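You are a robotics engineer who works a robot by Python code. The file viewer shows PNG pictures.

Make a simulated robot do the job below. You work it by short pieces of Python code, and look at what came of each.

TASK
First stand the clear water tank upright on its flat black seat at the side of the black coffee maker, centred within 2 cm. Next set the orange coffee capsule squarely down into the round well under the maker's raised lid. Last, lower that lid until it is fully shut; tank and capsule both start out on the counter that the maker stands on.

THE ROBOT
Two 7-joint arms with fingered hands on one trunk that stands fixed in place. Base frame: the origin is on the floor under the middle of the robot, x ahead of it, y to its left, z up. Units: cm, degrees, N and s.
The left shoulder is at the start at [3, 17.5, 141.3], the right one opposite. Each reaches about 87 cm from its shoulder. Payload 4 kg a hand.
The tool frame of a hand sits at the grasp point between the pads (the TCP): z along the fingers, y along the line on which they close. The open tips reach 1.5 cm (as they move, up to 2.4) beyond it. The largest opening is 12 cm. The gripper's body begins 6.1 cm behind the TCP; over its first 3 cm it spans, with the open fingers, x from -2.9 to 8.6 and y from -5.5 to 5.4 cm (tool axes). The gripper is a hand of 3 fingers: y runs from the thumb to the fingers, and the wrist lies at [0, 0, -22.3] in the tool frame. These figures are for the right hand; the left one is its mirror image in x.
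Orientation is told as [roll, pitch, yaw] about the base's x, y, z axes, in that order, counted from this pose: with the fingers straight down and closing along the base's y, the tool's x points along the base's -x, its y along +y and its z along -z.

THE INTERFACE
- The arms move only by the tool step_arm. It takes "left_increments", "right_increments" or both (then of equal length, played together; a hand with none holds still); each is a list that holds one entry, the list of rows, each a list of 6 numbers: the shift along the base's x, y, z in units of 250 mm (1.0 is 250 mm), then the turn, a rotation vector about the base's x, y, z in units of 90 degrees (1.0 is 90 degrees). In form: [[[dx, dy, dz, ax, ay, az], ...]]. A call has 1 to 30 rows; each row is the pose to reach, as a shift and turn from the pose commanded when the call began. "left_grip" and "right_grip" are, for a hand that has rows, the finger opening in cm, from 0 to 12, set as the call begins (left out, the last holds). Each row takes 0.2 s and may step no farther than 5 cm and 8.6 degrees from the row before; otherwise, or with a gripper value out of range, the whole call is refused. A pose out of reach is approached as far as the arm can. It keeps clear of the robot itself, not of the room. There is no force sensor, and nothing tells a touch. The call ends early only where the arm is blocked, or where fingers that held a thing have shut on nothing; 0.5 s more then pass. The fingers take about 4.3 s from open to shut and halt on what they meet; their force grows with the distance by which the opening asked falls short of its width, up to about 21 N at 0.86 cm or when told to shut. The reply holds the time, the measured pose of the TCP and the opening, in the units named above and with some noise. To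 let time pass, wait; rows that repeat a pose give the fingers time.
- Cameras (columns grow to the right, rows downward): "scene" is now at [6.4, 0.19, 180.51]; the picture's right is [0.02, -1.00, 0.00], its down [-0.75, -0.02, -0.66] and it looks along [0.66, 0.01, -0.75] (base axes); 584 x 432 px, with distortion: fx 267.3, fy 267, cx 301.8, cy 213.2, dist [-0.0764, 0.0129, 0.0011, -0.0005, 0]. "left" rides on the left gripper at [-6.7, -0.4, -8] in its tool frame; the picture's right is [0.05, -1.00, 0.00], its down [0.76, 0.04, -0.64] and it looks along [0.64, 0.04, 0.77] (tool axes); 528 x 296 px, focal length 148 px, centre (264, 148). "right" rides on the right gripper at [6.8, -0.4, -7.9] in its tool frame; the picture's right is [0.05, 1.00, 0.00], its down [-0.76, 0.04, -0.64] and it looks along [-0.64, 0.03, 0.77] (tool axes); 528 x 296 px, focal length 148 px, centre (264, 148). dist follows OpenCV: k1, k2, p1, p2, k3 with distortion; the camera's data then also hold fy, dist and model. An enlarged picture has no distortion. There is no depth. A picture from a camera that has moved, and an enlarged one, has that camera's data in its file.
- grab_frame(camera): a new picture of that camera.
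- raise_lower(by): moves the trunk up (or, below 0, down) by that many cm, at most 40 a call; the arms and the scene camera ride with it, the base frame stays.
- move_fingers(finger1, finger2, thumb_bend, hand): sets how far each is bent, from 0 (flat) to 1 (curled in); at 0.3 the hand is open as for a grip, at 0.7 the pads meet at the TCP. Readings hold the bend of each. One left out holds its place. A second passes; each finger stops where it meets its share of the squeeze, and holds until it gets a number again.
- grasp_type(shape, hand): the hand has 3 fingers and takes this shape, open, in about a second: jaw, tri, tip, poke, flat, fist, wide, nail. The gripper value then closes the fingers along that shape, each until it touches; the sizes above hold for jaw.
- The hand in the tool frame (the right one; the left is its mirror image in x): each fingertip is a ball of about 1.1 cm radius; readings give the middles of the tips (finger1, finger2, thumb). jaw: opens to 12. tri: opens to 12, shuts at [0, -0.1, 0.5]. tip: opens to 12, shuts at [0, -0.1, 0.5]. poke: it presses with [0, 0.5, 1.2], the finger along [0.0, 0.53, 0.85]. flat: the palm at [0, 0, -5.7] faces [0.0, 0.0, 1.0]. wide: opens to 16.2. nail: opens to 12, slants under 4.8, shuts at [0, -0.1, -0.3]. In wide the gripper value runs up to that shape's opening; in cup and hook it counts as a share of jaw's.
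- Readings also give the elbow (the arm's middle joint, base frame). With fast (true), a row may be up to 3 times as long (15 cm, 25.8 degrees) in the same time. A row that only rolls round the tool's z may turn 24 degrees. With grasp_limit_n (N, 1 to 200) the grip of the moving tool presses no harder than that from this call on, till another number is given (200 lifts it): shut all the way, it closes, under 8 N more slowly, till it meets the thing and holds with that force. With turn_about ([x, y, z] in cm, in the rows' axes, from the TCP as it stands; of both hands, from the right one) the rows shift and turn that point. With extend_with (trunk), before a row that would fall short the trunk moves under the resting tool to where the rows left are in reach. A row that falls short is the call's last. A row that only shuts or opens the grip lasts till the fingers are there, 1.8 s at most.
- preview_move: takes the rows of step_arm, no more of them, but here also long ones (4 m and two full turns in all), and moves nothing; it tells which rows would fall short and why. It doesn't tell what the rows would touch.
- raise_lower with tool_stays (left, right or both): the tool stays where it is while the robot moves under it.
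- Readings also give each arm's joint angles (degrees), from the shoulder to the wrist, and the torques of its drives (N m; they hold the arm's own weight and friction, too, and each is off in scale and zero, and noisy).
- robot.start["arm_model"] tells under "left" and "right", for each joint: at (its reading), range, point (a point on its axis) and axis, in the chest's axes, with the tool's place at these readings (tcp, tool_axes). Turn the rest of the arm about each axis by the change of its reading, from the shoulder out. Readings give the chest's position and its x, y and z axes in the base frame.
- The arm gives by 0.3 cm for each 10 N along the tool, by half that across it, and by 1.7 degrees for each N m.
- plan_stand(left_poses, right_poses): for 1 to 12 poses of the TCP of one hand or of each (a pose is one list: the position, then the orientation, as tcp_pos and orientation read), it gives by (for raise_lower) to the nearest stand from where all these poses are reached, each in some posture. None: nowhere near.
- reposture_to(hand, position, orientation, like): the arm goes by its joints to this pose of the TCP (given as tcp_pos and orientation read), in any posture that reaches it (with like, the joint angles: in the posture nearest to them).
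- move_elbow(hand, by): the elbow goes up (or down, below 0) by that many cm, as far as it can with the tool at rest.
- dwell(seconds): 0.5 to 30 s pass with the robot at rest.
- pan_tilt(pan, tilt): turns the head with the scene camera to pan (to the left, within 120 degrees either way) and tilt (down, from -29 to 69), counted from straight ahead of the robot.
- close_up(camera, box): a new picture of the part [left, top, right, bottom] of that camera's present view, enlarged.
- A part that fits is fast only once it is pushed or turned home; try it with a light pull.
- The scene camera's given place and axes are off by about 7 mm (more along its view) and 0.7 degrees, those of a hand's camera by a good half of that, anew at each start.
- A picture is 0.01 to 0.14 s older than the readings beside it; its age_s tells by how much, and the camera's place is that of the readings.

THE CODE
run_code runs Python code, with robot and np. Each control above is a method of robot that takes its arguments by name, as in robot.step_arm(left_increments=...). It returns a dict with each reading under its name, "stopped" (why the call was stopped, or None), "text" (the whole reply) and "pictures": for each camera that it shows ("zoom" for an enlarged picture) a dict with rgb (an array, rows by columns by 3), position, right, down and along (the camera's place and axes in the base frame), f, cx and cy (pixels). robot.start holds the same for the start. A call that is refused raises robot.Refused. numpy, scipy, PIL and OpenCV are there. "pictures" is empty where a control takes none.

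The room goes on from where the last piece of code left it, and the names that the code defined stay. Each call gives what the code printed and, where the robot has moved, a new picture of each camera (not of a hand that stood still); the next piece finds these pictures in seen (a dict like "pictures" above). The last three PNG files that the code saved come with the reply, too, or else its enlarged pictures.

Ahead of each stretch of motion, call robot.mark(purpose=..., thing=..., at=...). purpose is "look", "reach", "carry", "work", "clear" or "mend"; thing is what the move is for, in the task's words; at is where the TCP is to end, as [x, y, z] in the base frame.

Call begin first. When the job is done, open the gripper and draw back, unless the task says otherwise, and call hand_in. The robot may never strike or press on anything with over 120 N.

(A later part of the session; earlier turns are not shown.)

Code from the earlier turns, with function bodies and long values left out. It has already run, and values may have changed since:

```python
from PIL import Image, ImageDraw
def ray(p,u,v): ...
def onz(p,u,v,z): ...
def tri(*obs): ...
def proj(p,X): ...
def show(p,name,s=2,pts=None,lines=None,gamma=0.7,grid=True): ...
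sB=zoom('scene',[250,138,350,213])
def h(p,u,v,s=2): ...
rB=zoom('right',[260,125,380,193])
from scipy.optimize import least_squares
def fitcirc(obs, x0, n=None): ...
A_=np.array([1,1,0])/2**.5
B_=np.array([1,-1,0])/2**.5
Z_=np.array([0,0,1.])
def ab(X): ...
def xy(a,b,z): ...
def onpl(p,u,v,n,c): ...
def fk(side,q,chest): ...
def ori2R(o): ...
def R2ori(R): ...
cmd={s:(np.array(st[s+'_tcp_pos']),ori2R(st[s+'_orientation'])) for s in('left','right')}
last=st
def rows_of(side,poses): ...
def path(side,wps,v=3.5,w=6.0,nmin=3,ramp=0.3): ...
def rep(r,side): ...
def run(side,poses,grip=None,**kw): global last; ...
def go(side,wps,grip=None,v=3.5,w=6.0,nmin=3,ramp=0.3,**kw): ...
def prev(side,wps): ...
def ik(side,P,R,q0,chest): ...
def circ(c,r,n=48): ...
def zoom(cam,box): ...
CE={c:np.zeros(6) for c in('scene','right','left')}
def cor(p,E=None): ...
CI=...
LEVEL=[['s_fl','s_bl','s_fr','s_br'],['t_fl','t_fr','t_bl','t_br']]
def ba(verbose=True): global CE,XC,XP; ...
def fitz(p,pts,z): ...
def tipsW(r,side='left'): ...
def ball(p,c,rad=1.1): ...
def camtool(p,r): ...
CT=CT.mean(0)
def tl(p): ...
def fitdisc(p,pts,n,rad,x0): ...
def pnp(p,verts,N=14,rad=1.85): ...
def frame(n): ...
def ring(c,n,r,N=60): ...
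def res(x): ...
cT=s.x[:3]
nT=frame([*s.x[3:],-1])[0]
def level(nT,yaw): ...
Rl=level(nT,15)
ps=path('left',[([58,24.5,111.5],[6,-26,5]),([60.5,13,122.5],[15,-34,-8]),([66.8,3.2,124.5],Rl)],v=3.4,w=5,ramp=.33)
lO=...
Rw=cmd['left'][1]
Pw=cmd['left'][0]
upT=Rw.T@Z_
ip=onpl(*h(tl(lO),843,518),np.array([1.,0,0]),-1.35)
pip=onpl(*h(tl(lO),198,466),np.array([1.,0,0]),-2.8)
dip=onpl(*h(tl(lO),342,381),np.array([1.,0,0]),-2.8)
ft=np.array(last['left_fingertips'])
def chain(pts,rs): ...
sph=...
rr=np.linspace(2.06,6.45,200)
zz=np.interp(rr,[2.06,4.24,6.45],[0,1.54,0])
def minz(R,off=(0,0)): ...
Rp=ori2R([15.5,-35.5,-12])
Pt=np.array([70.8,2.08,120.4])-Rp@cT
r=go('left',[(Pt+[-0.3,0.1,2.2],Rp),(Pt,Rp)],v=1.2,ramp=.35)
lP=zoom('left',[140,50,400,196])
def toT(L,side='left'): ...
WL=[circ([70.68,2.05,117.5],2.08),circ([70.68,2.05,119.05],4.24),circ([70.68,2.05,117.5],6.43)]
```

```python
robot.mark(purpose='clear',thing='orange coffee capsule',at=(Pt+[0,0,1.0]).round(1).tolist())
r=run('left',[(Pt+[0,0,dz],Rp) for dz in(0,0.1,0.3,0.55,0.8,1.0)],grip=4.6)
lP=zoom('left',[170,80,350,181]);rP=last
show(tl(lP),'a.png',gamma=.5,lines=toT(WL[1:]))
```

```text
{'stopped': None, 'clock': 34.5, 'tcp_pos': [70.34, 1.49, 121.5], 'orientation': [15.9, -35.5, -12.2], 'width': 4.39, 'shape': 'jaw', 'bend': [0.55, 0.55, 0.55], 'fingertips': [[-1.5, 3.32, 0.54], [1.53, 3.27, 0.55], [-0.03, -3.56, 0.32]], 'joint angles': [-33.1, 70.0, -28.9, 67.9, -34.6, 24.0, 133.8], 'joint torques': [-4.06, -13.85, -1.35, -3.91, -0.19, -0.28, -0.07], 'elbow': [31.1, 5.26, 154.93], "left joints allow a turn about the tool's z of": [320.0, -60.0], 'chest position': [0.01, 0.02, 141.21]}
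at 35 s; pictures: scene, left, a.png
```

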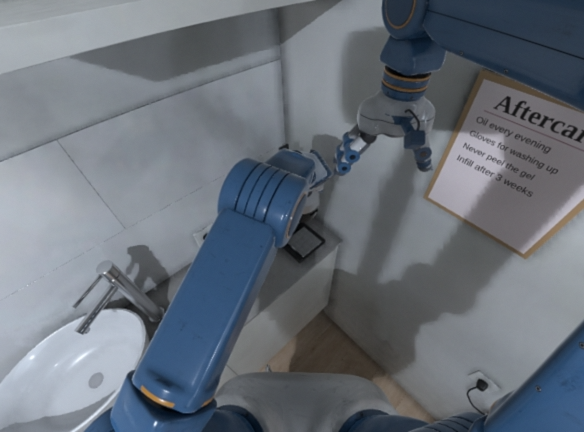

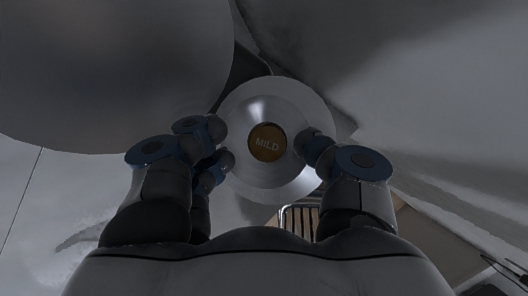

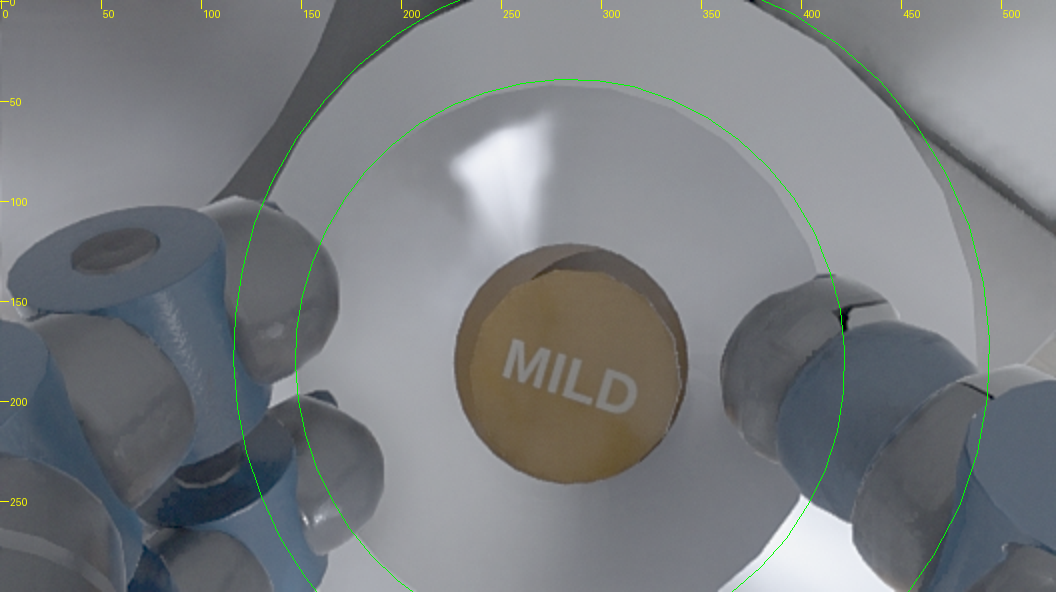

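```python
def cw(p,P=None,R=None):
    P=cmd['left'][0] if P is None else P;R=cmd['left'][1] if R is None else R
    return dict(p,position=P+R@CT[:3],right=R@CT[3:6],down=R@CT[6:9],along=R@CT[9:12])
wP=cw(lP);wO=cw(lO,np.array([66.8,3.2,124.5]),Rl)
oc=[(471,362),(485,318),(518,285),(563,268),(610,273),(650,298),(675,339),(681,390),(668,432),(635,467),(590,483),(543,479),(502,452),(477,411)]
def res(x):
    n=frame([x[3],x[4],1])[0];return [np.linalg.norm(onpl(*h(wP,u,v),n,x[:3]@n)-x[:3])-1.85 for u,v in oc]
s=least_squares(res,[70.7,2,117.5,0,0]);print('capsule',s.x.round(2),np.abs(s.fun).max())
print('mouth',fitdisc(wP,[(454,362),(571,243),(688,364),(571,485),(488,278),(654,279)],Z_,2.08,[70.7,2,117.5]))
LO=[(cor(sB),[(248,430),(262,350),(300,268),(362,197),(455,145),(520,146),(566,185),(585,265),(570,350),(530,425),(470,493),(400,535),(345,544),(285,526),(255,480)]),
(cor(rB),[(349,420),(372,335),(440,271),(520,249),(590,268),(630,335),(622,405),(571,477),(484,520),(420,517),(370,480)]),
(wO,[(543,20),(520,115),(480,200),(430,265),(370,315),(300,340),(245,345),(140,316),(80,273),(5,190)])]
def res(x):
    n=-A_*np.cos(x[3])+Z_*np.sin(x[3])+B_*x[5];n/=np.linalg.norm(n)
    return [np.linalg.norm(onpl(*h(p,u,v),n,x[:3]@n)-x[:3])-x[4] for p,L in LO for u,v in L]
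s=least_squares(res,[75,6.5,124,.1,6.4,0]);LID=s.x;print('lid',ab(s.x[:3]),np.degrees(s.x[3]).round(1),s.x[4:].round(2),np.abs(s.fun).max())
lQ=zoom('left',[235,115,300,170]);show(cw(lQ),'a.png',gamma=.5)
lR=zoom('left',[0,0,330,185]);show(cw(lR),'b.png',gamma=.5)
```

```text
capsule [ 7.0460e+01  2.0800e+00  1.1731e+02 -1.0000e-02  2.0000e-02] 0.013072010688421898
mouth (array([ 70.67,   2.21, 117.1 ]), np.float64(0.01))
lid [ 58.09  48.6  124.53] 1.0 [ 6.35 -0.  ] 0.13580861144685485
at 35 s; pictures: a.png, b.png
```

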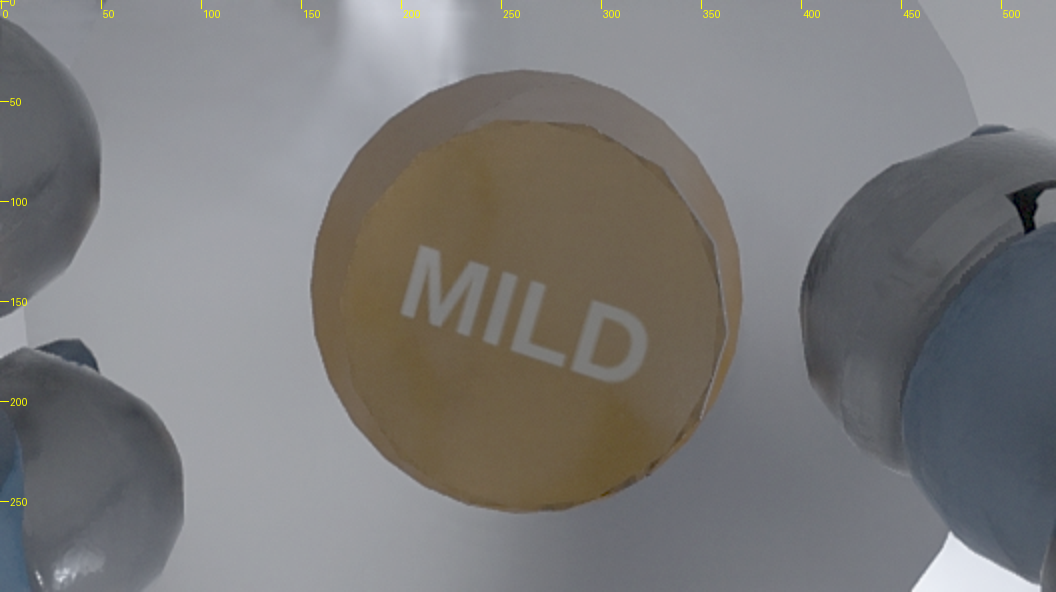

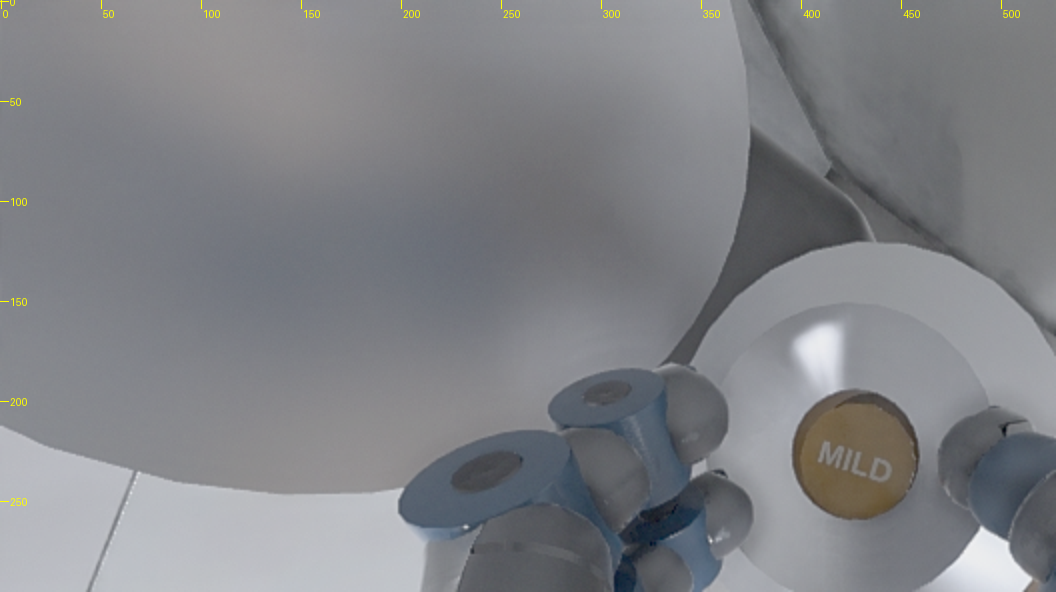

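```python
Rh=ori2R([0,-42,-35]);f2=np.array([1.5,3.9,0.5])
HG=np.array([57.5,118.5])
def lidpt(phi,rho,hh,b=48.8):
    s,c=np.sin(np.radians(phi)),np.cos(np.radians(phi))
    return xy(HG[0]-rho*c+hh*s,b,HG[1]+rho*s+hh*c)
tcpfor=lambda X:X-Rh@f2
Pe=tcpfor(lidpt(90,11.3,3.7))
wps=[(xy(50.3,47.8,129),[7,-39,-24]),(tcpfor(xy(55.8,48.3,135.0)),Rh),(tcpfor(xy(60.6,48.6,135.0)),Rh),(Pe,Rh)]
ps=path('left',wps,v=2.6,w=5)
# clearance of the hand from lid and tab
G=np.array([xy(a,48.6+rr_*np.cos(t),124.5+rr_*np.sin(t)) for a in(58.1,59.0) for rr_ in np.linspace(0,6.4,12) for t in np.linspace(0,6.28,50)]+[xy(a,b,z) for a in(58.5,59) for b in np.linspace(46.7,50.4,8) for z in(131,132,132.8)])
HS=chain([[0,-4.1,.4],[0,-5,-2.5],[0,-3.5,-6.3]],[1.2,1.35,1.8])+sum([chain([[x,3.9,.5],[x,4.6,-.6],[x,5.2,-2.6],[x,3.7,-6.3]],[1.1,1.4,1.6,1.7]) for x in(-1.5,1.5)],[])+[(np.array([x,y,-8.5]),2.9) for x in(-.3,.3) for y in(-2.6,0,2.6)]+[(np.array([-7.5,-.4,-8.8]),1.7),(np.array([5.5,0,-8.5]),1.4)]
for P,R in ps: print(ab(P),round(min(np.linalg.norm(G-(P+R@c),axis=1).min()-rad for c,rad in HS),2))
r=robot.preview_move(left_increments=[rows_of('left',ps)]);print(r['text'],len(ps))
r2=prev('left',wps+[(tcpfor(lidpt(ph,11.3,2.6)),Rh) for ph in(75,45,20,0)])
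```

```text
[ 50.78  48.48 121.55] 2.22
[ 50.66  48.33 122.16] 2.27
[ 50.51  48.13 123.18] 2.33
[ 50.38  47.94 124.64] 2.32
[ 50.31  47.83 126.56] 2.22
[ 50.3   47.8  128.64] 2.08
[ 50.41  47.93 130.79] 2.19
[ 50.73  48.29 132.98] 2.28
[ 51.29  48.9  135.19] 2.2
[ 52.9   49.98 136.38] 1.8
[ 55.48  50.04 136.38] 1.12
[ 57.24  50.16 135.47] 1.24
[ 57.43  50.22 133.6 ] 1.04
[ 57.48  50.24 132.25] 1.09
[ 57.49  50.25 131.44] 1.02
[ 57.49  50.25 131.18] 0.97
every row is in reach
left fingertips at the last pose, as now bent (base frame): [[79.2, 7.0, 131.8], [77.4, 8.3, 129.8], [74.3, 2.2, 131.0]] 16
every row is in reach
left fingertips at the last pose, as now bent (base frame): [[68.6, -3.6, 123.1], [66.8, -2.3, 121.1], [63.7, -8.4, 122.3]]
at 35 s; pictures: scene
```

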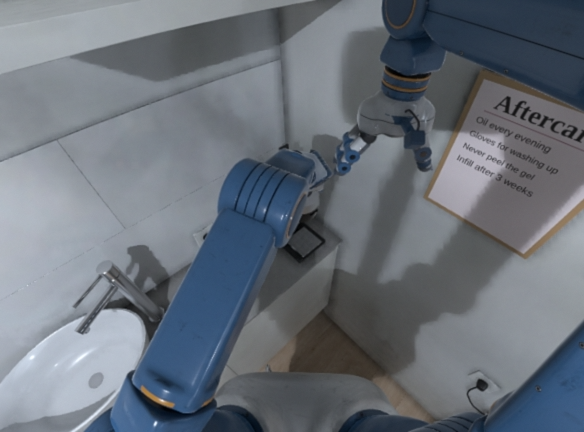

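```python
wps=[(xy(50.3,47.8,129),[7,-39,-24]),(tcpfor(xy(55.8,48.3,135.5)),Rh),(tcpfor(xy(60.6,48.6,135.5)),Rh),(Pe,Rh)]
robot.mark(purpose='reach',thing="coffee maker's lid",at=Pe.round(1).tolist())
r=go('left',wps,grip=5.6,v=2.6,w=5)
def lidlines(phi):
    L=[[lidpt(phi,6.0+6.38*np.cos(t),hh,48.6+6.38*np.sin(t)) for t in np.linspace(0,2*np.pi,50)] for hh in(.6,1.5)]
    return L+[[lidpt(phi,rho,1.5,b) for rho,b in((12.2,46.75),(14.25,46.75),(14.25,50.4),(12.2,50.4))]]
lS=zoom('left',[100,50,430,235]);show(cw(lS),'a.png',gamma=.5,lines=lidlines(90))
sL=zoom('scene',[240,115,350,197]);show(cor(sL),'b.png',gamma=.6,lines=lidlines(90))
rM=zoom('right',[260,125,380,200]);show(cor(rM),'c.png',gamma=.6,lines=lidlines(90))
```

```text
{'stopped': None, 'clock': 38.2, 'tcp_pos': [76.23, 5.18, 131.21], 'orientation': [0.1, -42.1, -35.0], 'width': 5.42, 'shape': 'jaw', 'bend': [0.51, 0.51, 0.52], 'fingertips': [[-1.55, 3.81, 0.53], [1.46, 3.82, 0.44], [0.02, -4.0, 0.4]], 'joint angles': [4.5, 64.2, 25.7, 48.7, -28.7, 37.3, 67.2], 'joint torques': [-4.81, -14.81, 3.18, -3.21, 0.15, -0.84, 0.0], 'elbow': [34.36, 22.13, 151.63], "left joints allow a turn about the tool's z of": [250.0, -130.0], 'chest position': [0.03, 0.02, 141.18]}
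at 38 s; pictures: scene, left, a.png, b.png, c.png
```

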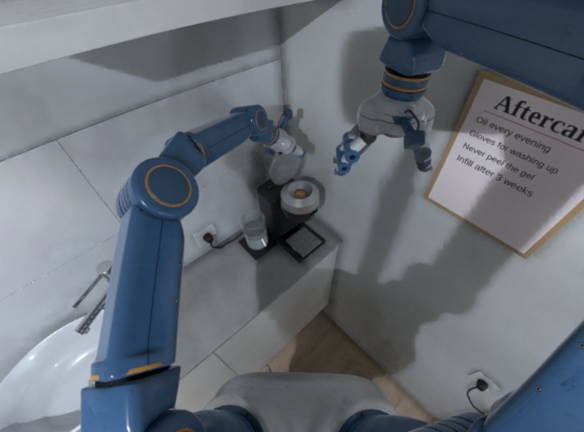

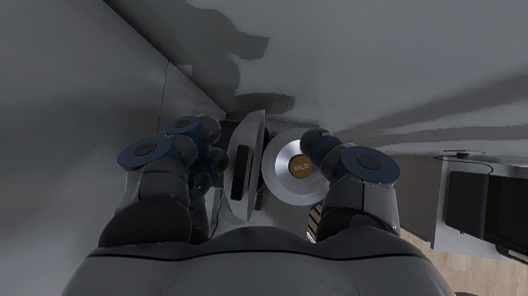

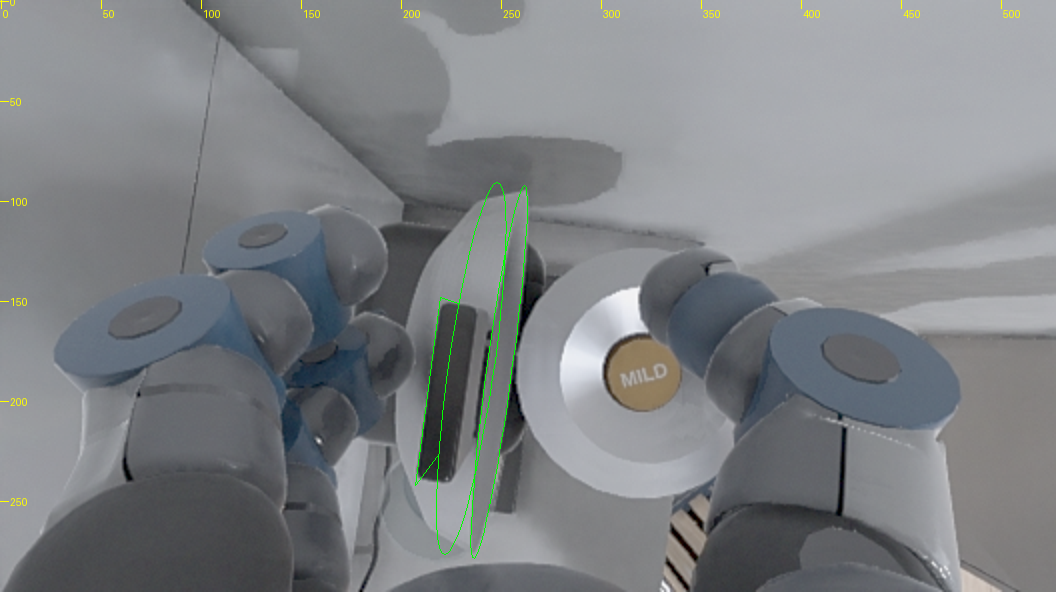

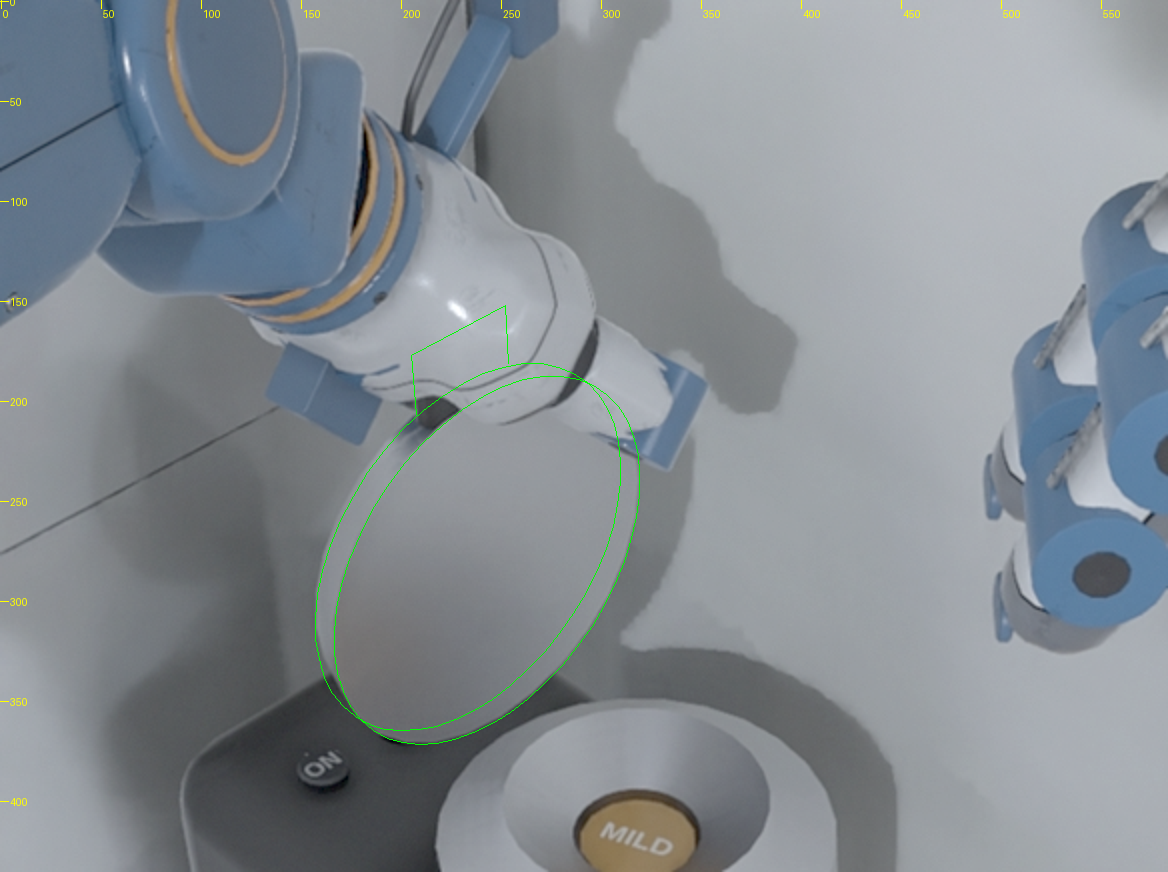

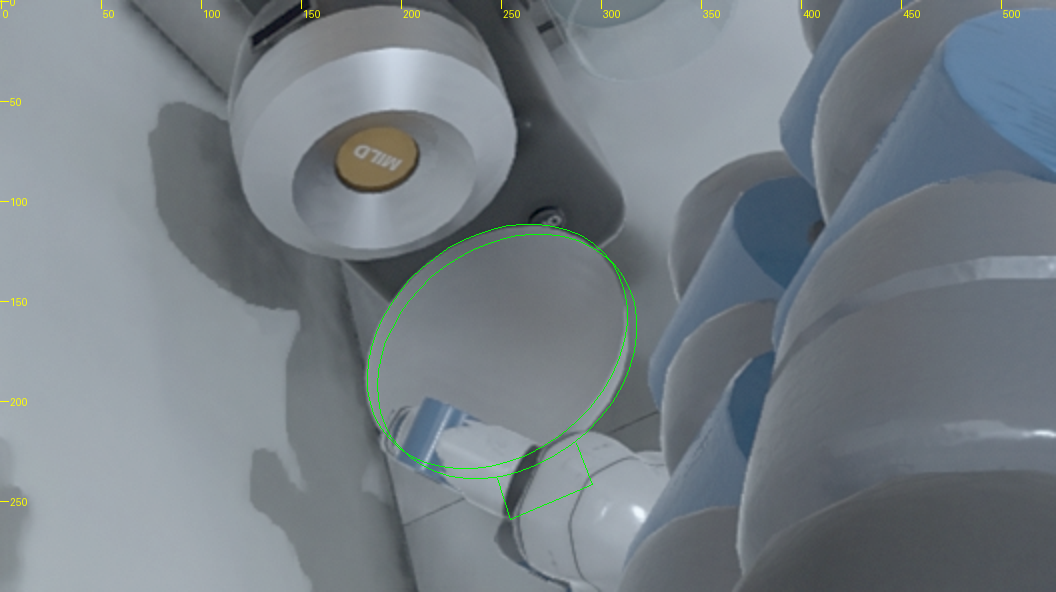

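```python
n=14;u=(np.arange(n)+.5)/n;vel=np.minimum(1,np.minimum(u/.25,(1-u)/.35));ph=90*(1-np.cumsum(vel)/vel.sum())
ps=[(tcpfor(lidpt(p,11.0+.3*p/90,3.65)),Rh) for p in ph]
robot.mark(purpose='work',thing="coffee maker's lid",at=ps[-1][0].round(1).tolist())
r=run('left',ps)
def views():
    global lS,sL,rM
    T=tipsW(last)
    lS=zoom('left',[100,50,430,235]);show(cw(lS),'a.png',gamma=.5)
    sL=zoom('scene',[255,160,345,227]);show(cor(sL),'b.png',gamma=.6)
    rM=zoom('right',[255,110,345,165]);show(cor(rM),'c.png',gamma=.6)
views()
```

```text
{'stopped': None, 'clock': 41.3, 'tcp_pos': [65.73, -5.31, 123.51], 'orientation': [0.1, -42.1, -35.0], 'width': 5.5, 'shape': 'jaw', 'bend': [0.51, 0.51, 0.52], 'fingertips': [[-1.55, 3.81, 0.53], [1.51, 3.87, 0.37], [0.02, -4.0, 0.4]], 'joint angles': [-12.9, 56.5, 2.4, 83.7, -31.7, 6.7, 92.9], 'joint torques': [-3.72, -12.91, 2.61, -3.53, -0.05, -0.81, -0.07], 'elbow': [31.83, 16.48, 157.77], "left joints allow a turn about the tool's z of": [300.0, -170.0], 'chest position': [0.01, 0.02, 141.18]}
at 41 s; pictures: scene, left, a.png, b.png, c.png
```

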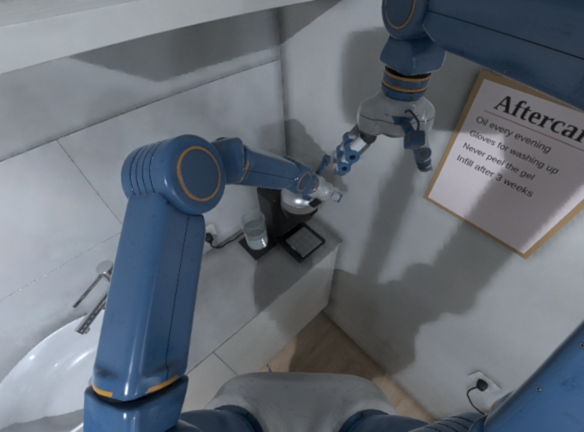

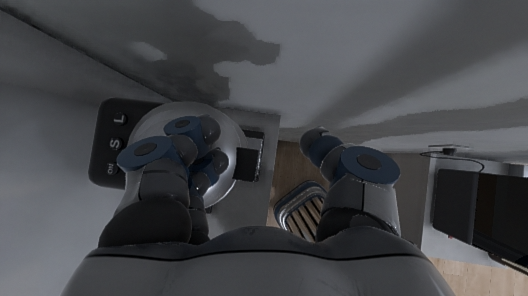

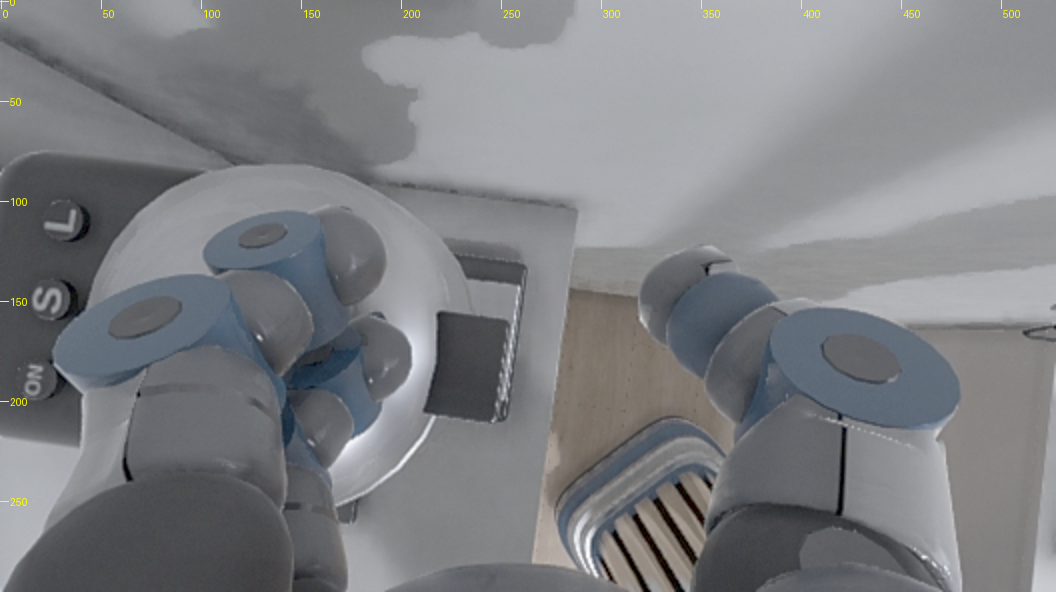

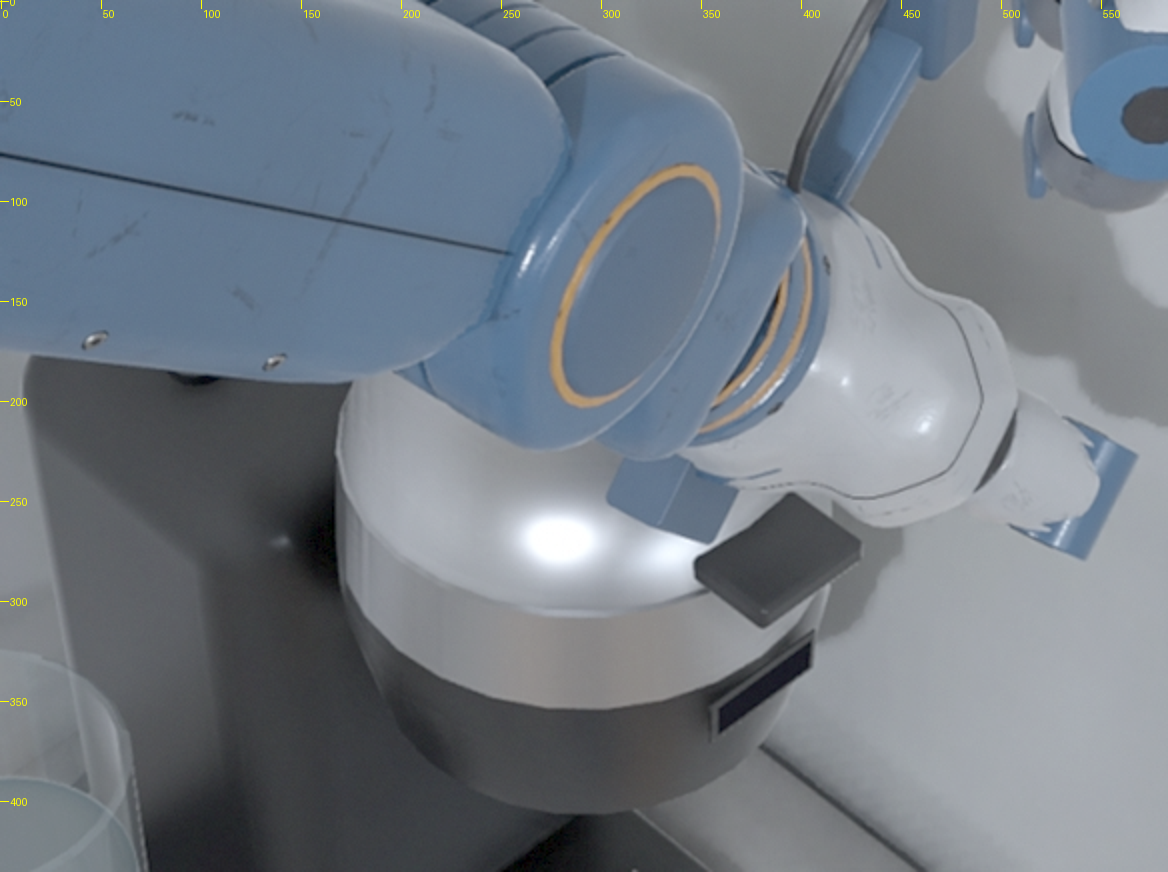

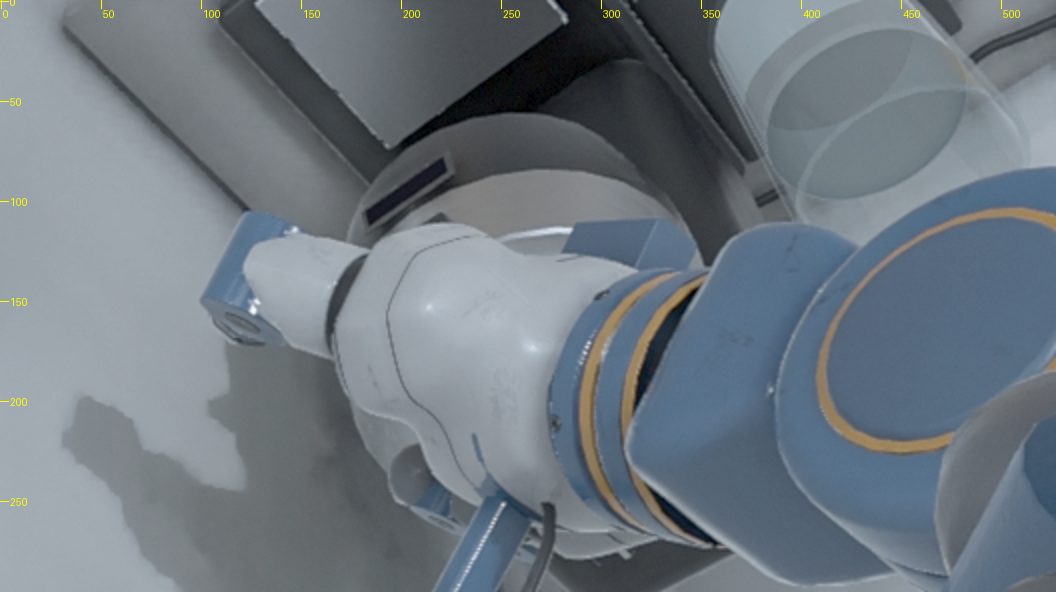

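```python
for a,b in[((694,560),(425,411)),((765,610),(499,421)),((862,541),(510,319)),((792,492),(438,312))]:
    X,e=tri(h(cor(sL),*a),h(cw(lS),*b));print(ab(X),e)
print(ab(tipsW(last)[1]))
sM=zoom('scene',[275,185,325,222]);show(cor(sM),'a.png',gamma=.9)
show(cor(sM),'b.png',gamma=.9,pts=circ(XC['head'][:3],6.45,25))
sN=zoom('scene',[250,138,350,213]);
Image.fromarray(np.vstack([sB['rgb'][300:436,160:440],sN['rgb'][300:436,160:440]])).resize((1120,1088),Image.BICUBIC).save('c.png')
```

```text
[ 45.73  46.83 118.38] [0.01, 0.01]
[ 43.24  46.85 118.48] [0.01, 0.01]
[ 43.28  50.27 118.42] [0.03, 0.03]
[ 45.69  50.2  118.46] [0.06, 0.06]
[ 46.38  48.7  122.23]
at 41 s; pictures: a.png, b.png, c.png
```

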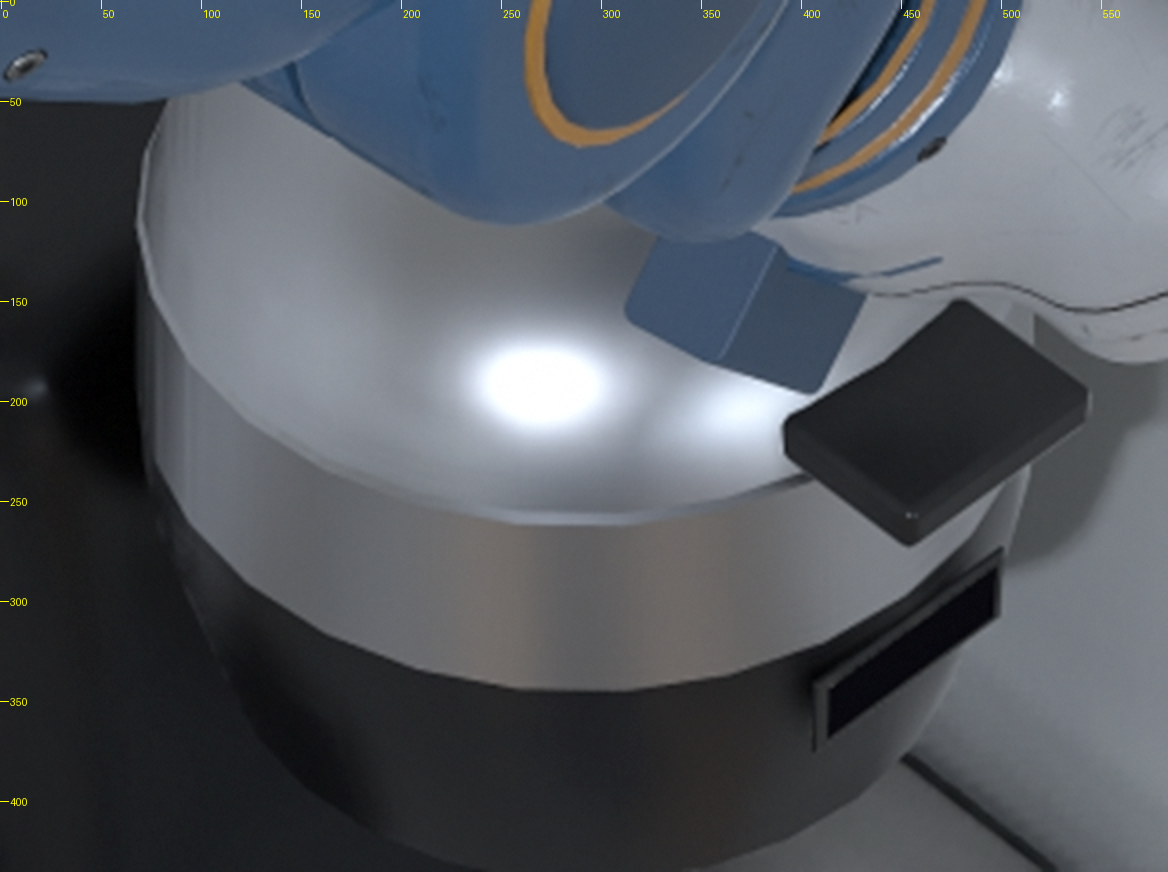

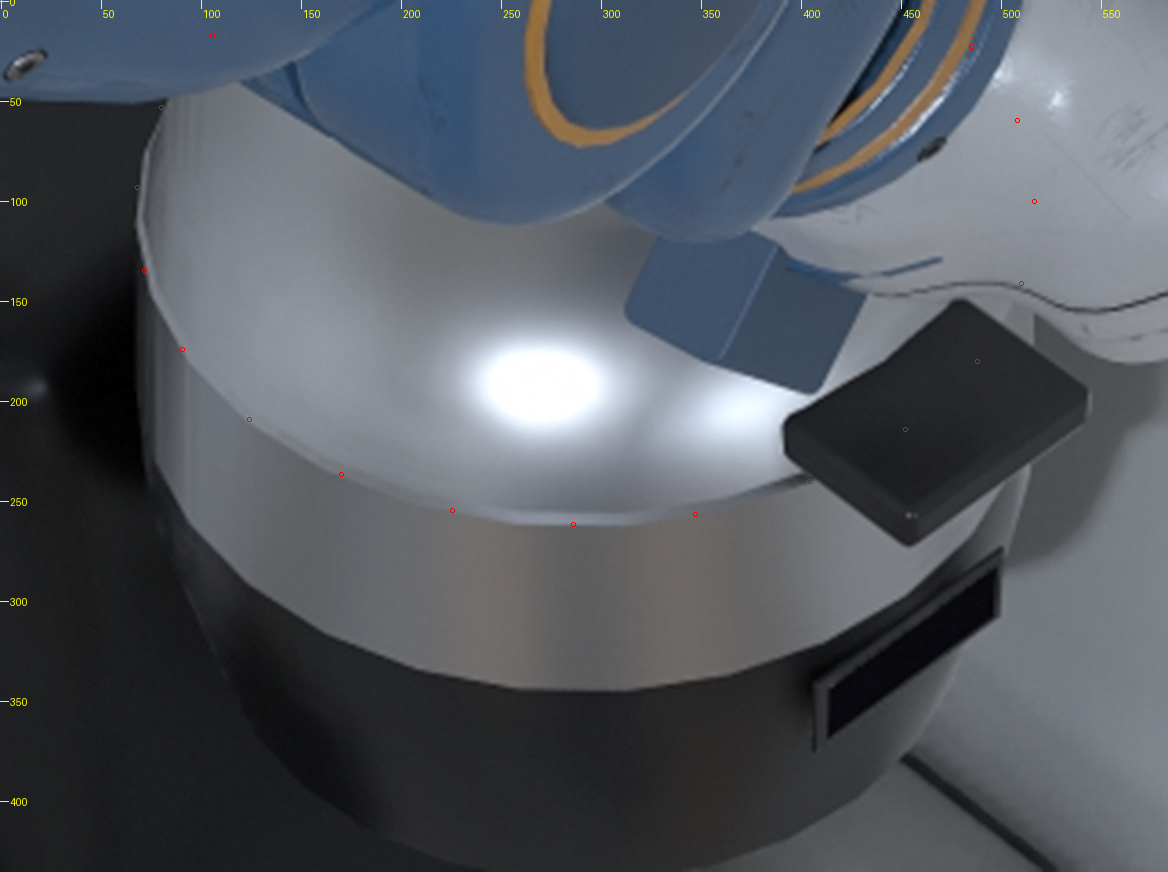

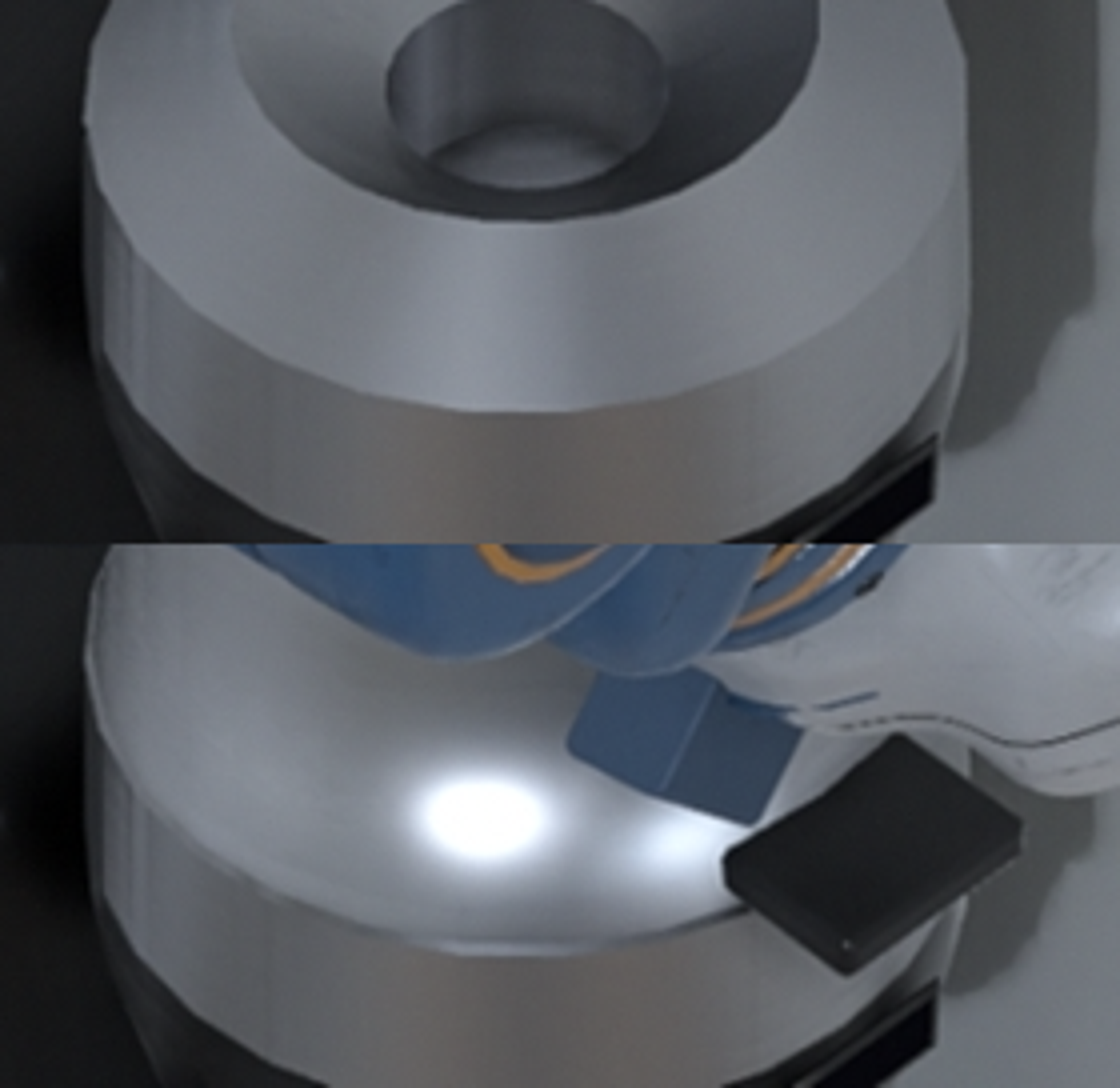

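```python
robot.mark(purpose='clear',thing="coffee maker's lid",at=[54,8,134])
r=go('left',[([63.5,-3.3,128.5],[0,-42,-33]),([54,8,134],[0,-35,-20])],grip=12,v=2.6,grasp_limit_n=200)
sN=zoom('scene',[225,165,345,265]);show(cor(sN),'a.png',gamma=.6,pts=[XP[k] for k in LEVEL[0]+LEVEL[1]])
seat=np.mean([XP[k] for k in LEVEL[0]],0)
rN=zoom('right',[255,80,375,160]);show(cor(rN),'b.png',gamma=.6,pts=circ(seat,4.5,17))
lT=zoom('left',[160,0,380,124]);show(cw(lT),'c.png',gamma=.5,pts=circ(seat,4.5,17))
```

```text
{'stopped': None, 'clock': 44.4, 'tcp_pos': [53.84, 8.01, 134.24], 'orientation': [0.3, -35.0, -20.2], 'width': 11.89, 'shape': 'jaw', 'bend': [0.29, 0.3, 0.26], 'fingertips': [[-1.53, 7.13, 0.5], [1.47, 7.03, 0.34], [-0.06, -7.09, 0.3]], 'joint angles': [-24.0, 24.0, -13.7, 114.5, -32.4, 13.3, 106.6], 'joint torques': [-2.34, -7.5, 1.65, -3.74, 0.01, -0.66, -0.08], 'elbow': [18.58, 21.81, 170.4], "left joints allow a turn about the tool's z of": [310.0, -160.0], 'chest position': [0.01, 0.01, 141.17]}
at 44 s; pictures: scene, left, a.png, b.png, c.png
```

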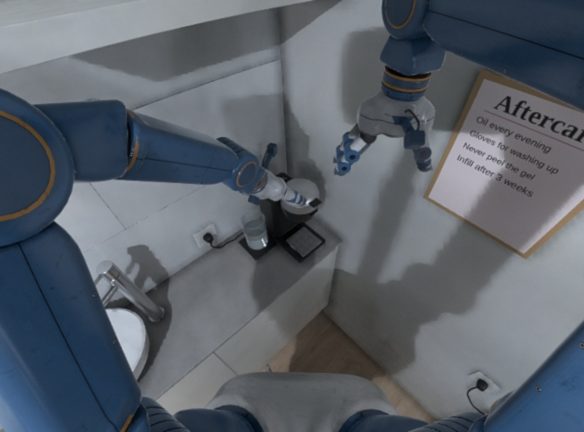

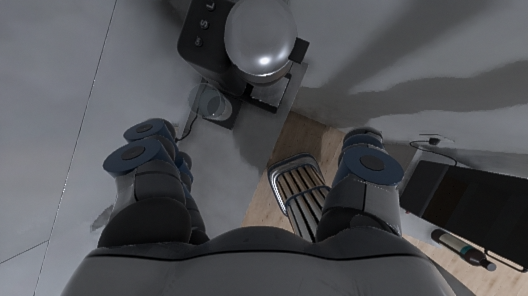

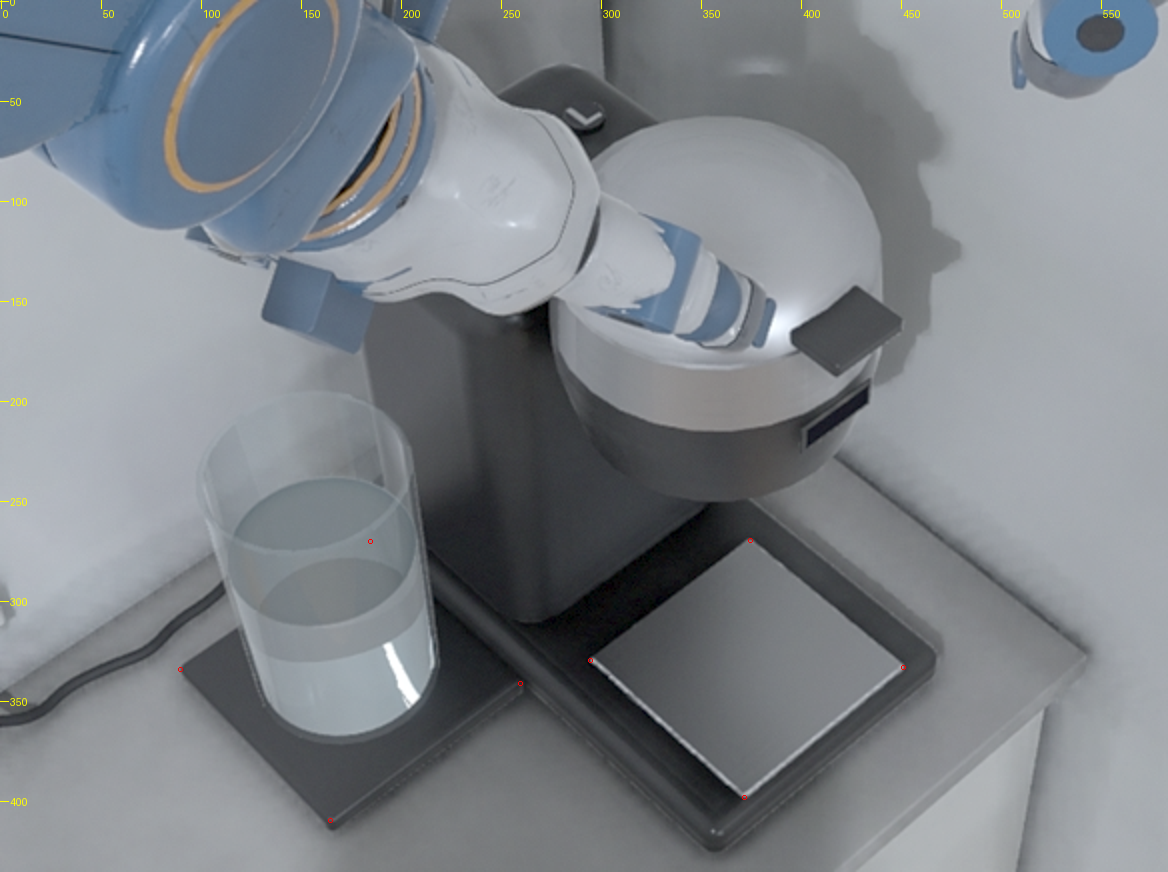

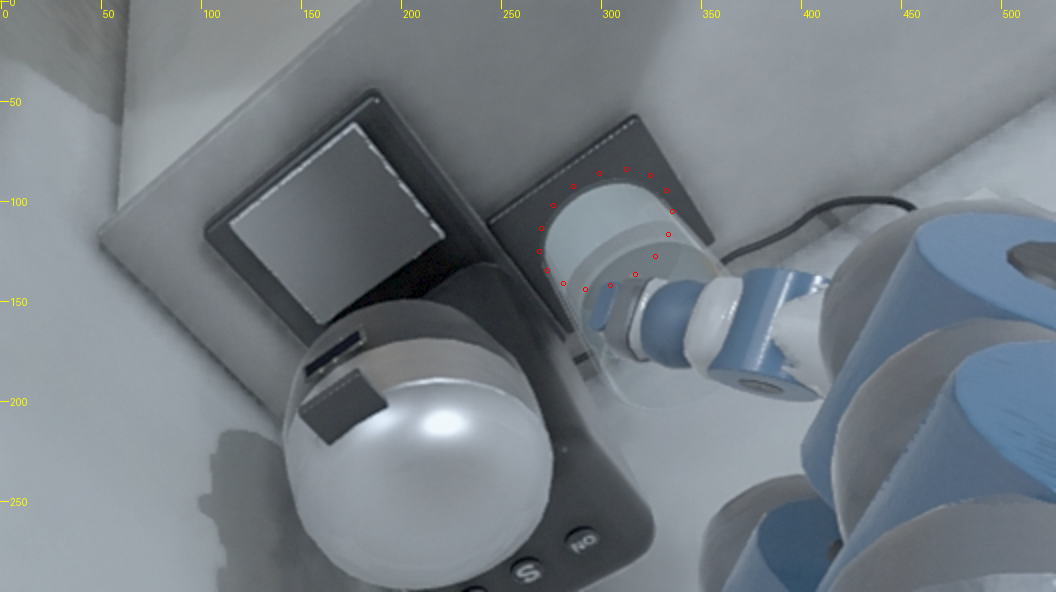

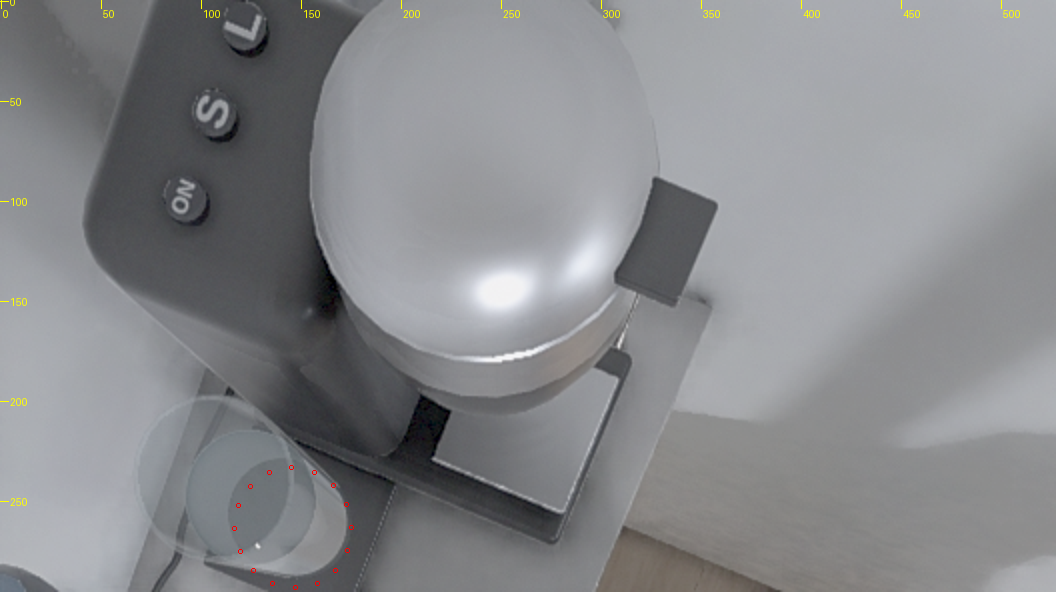

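Request:
hand_in()

```text
Handed in.
```

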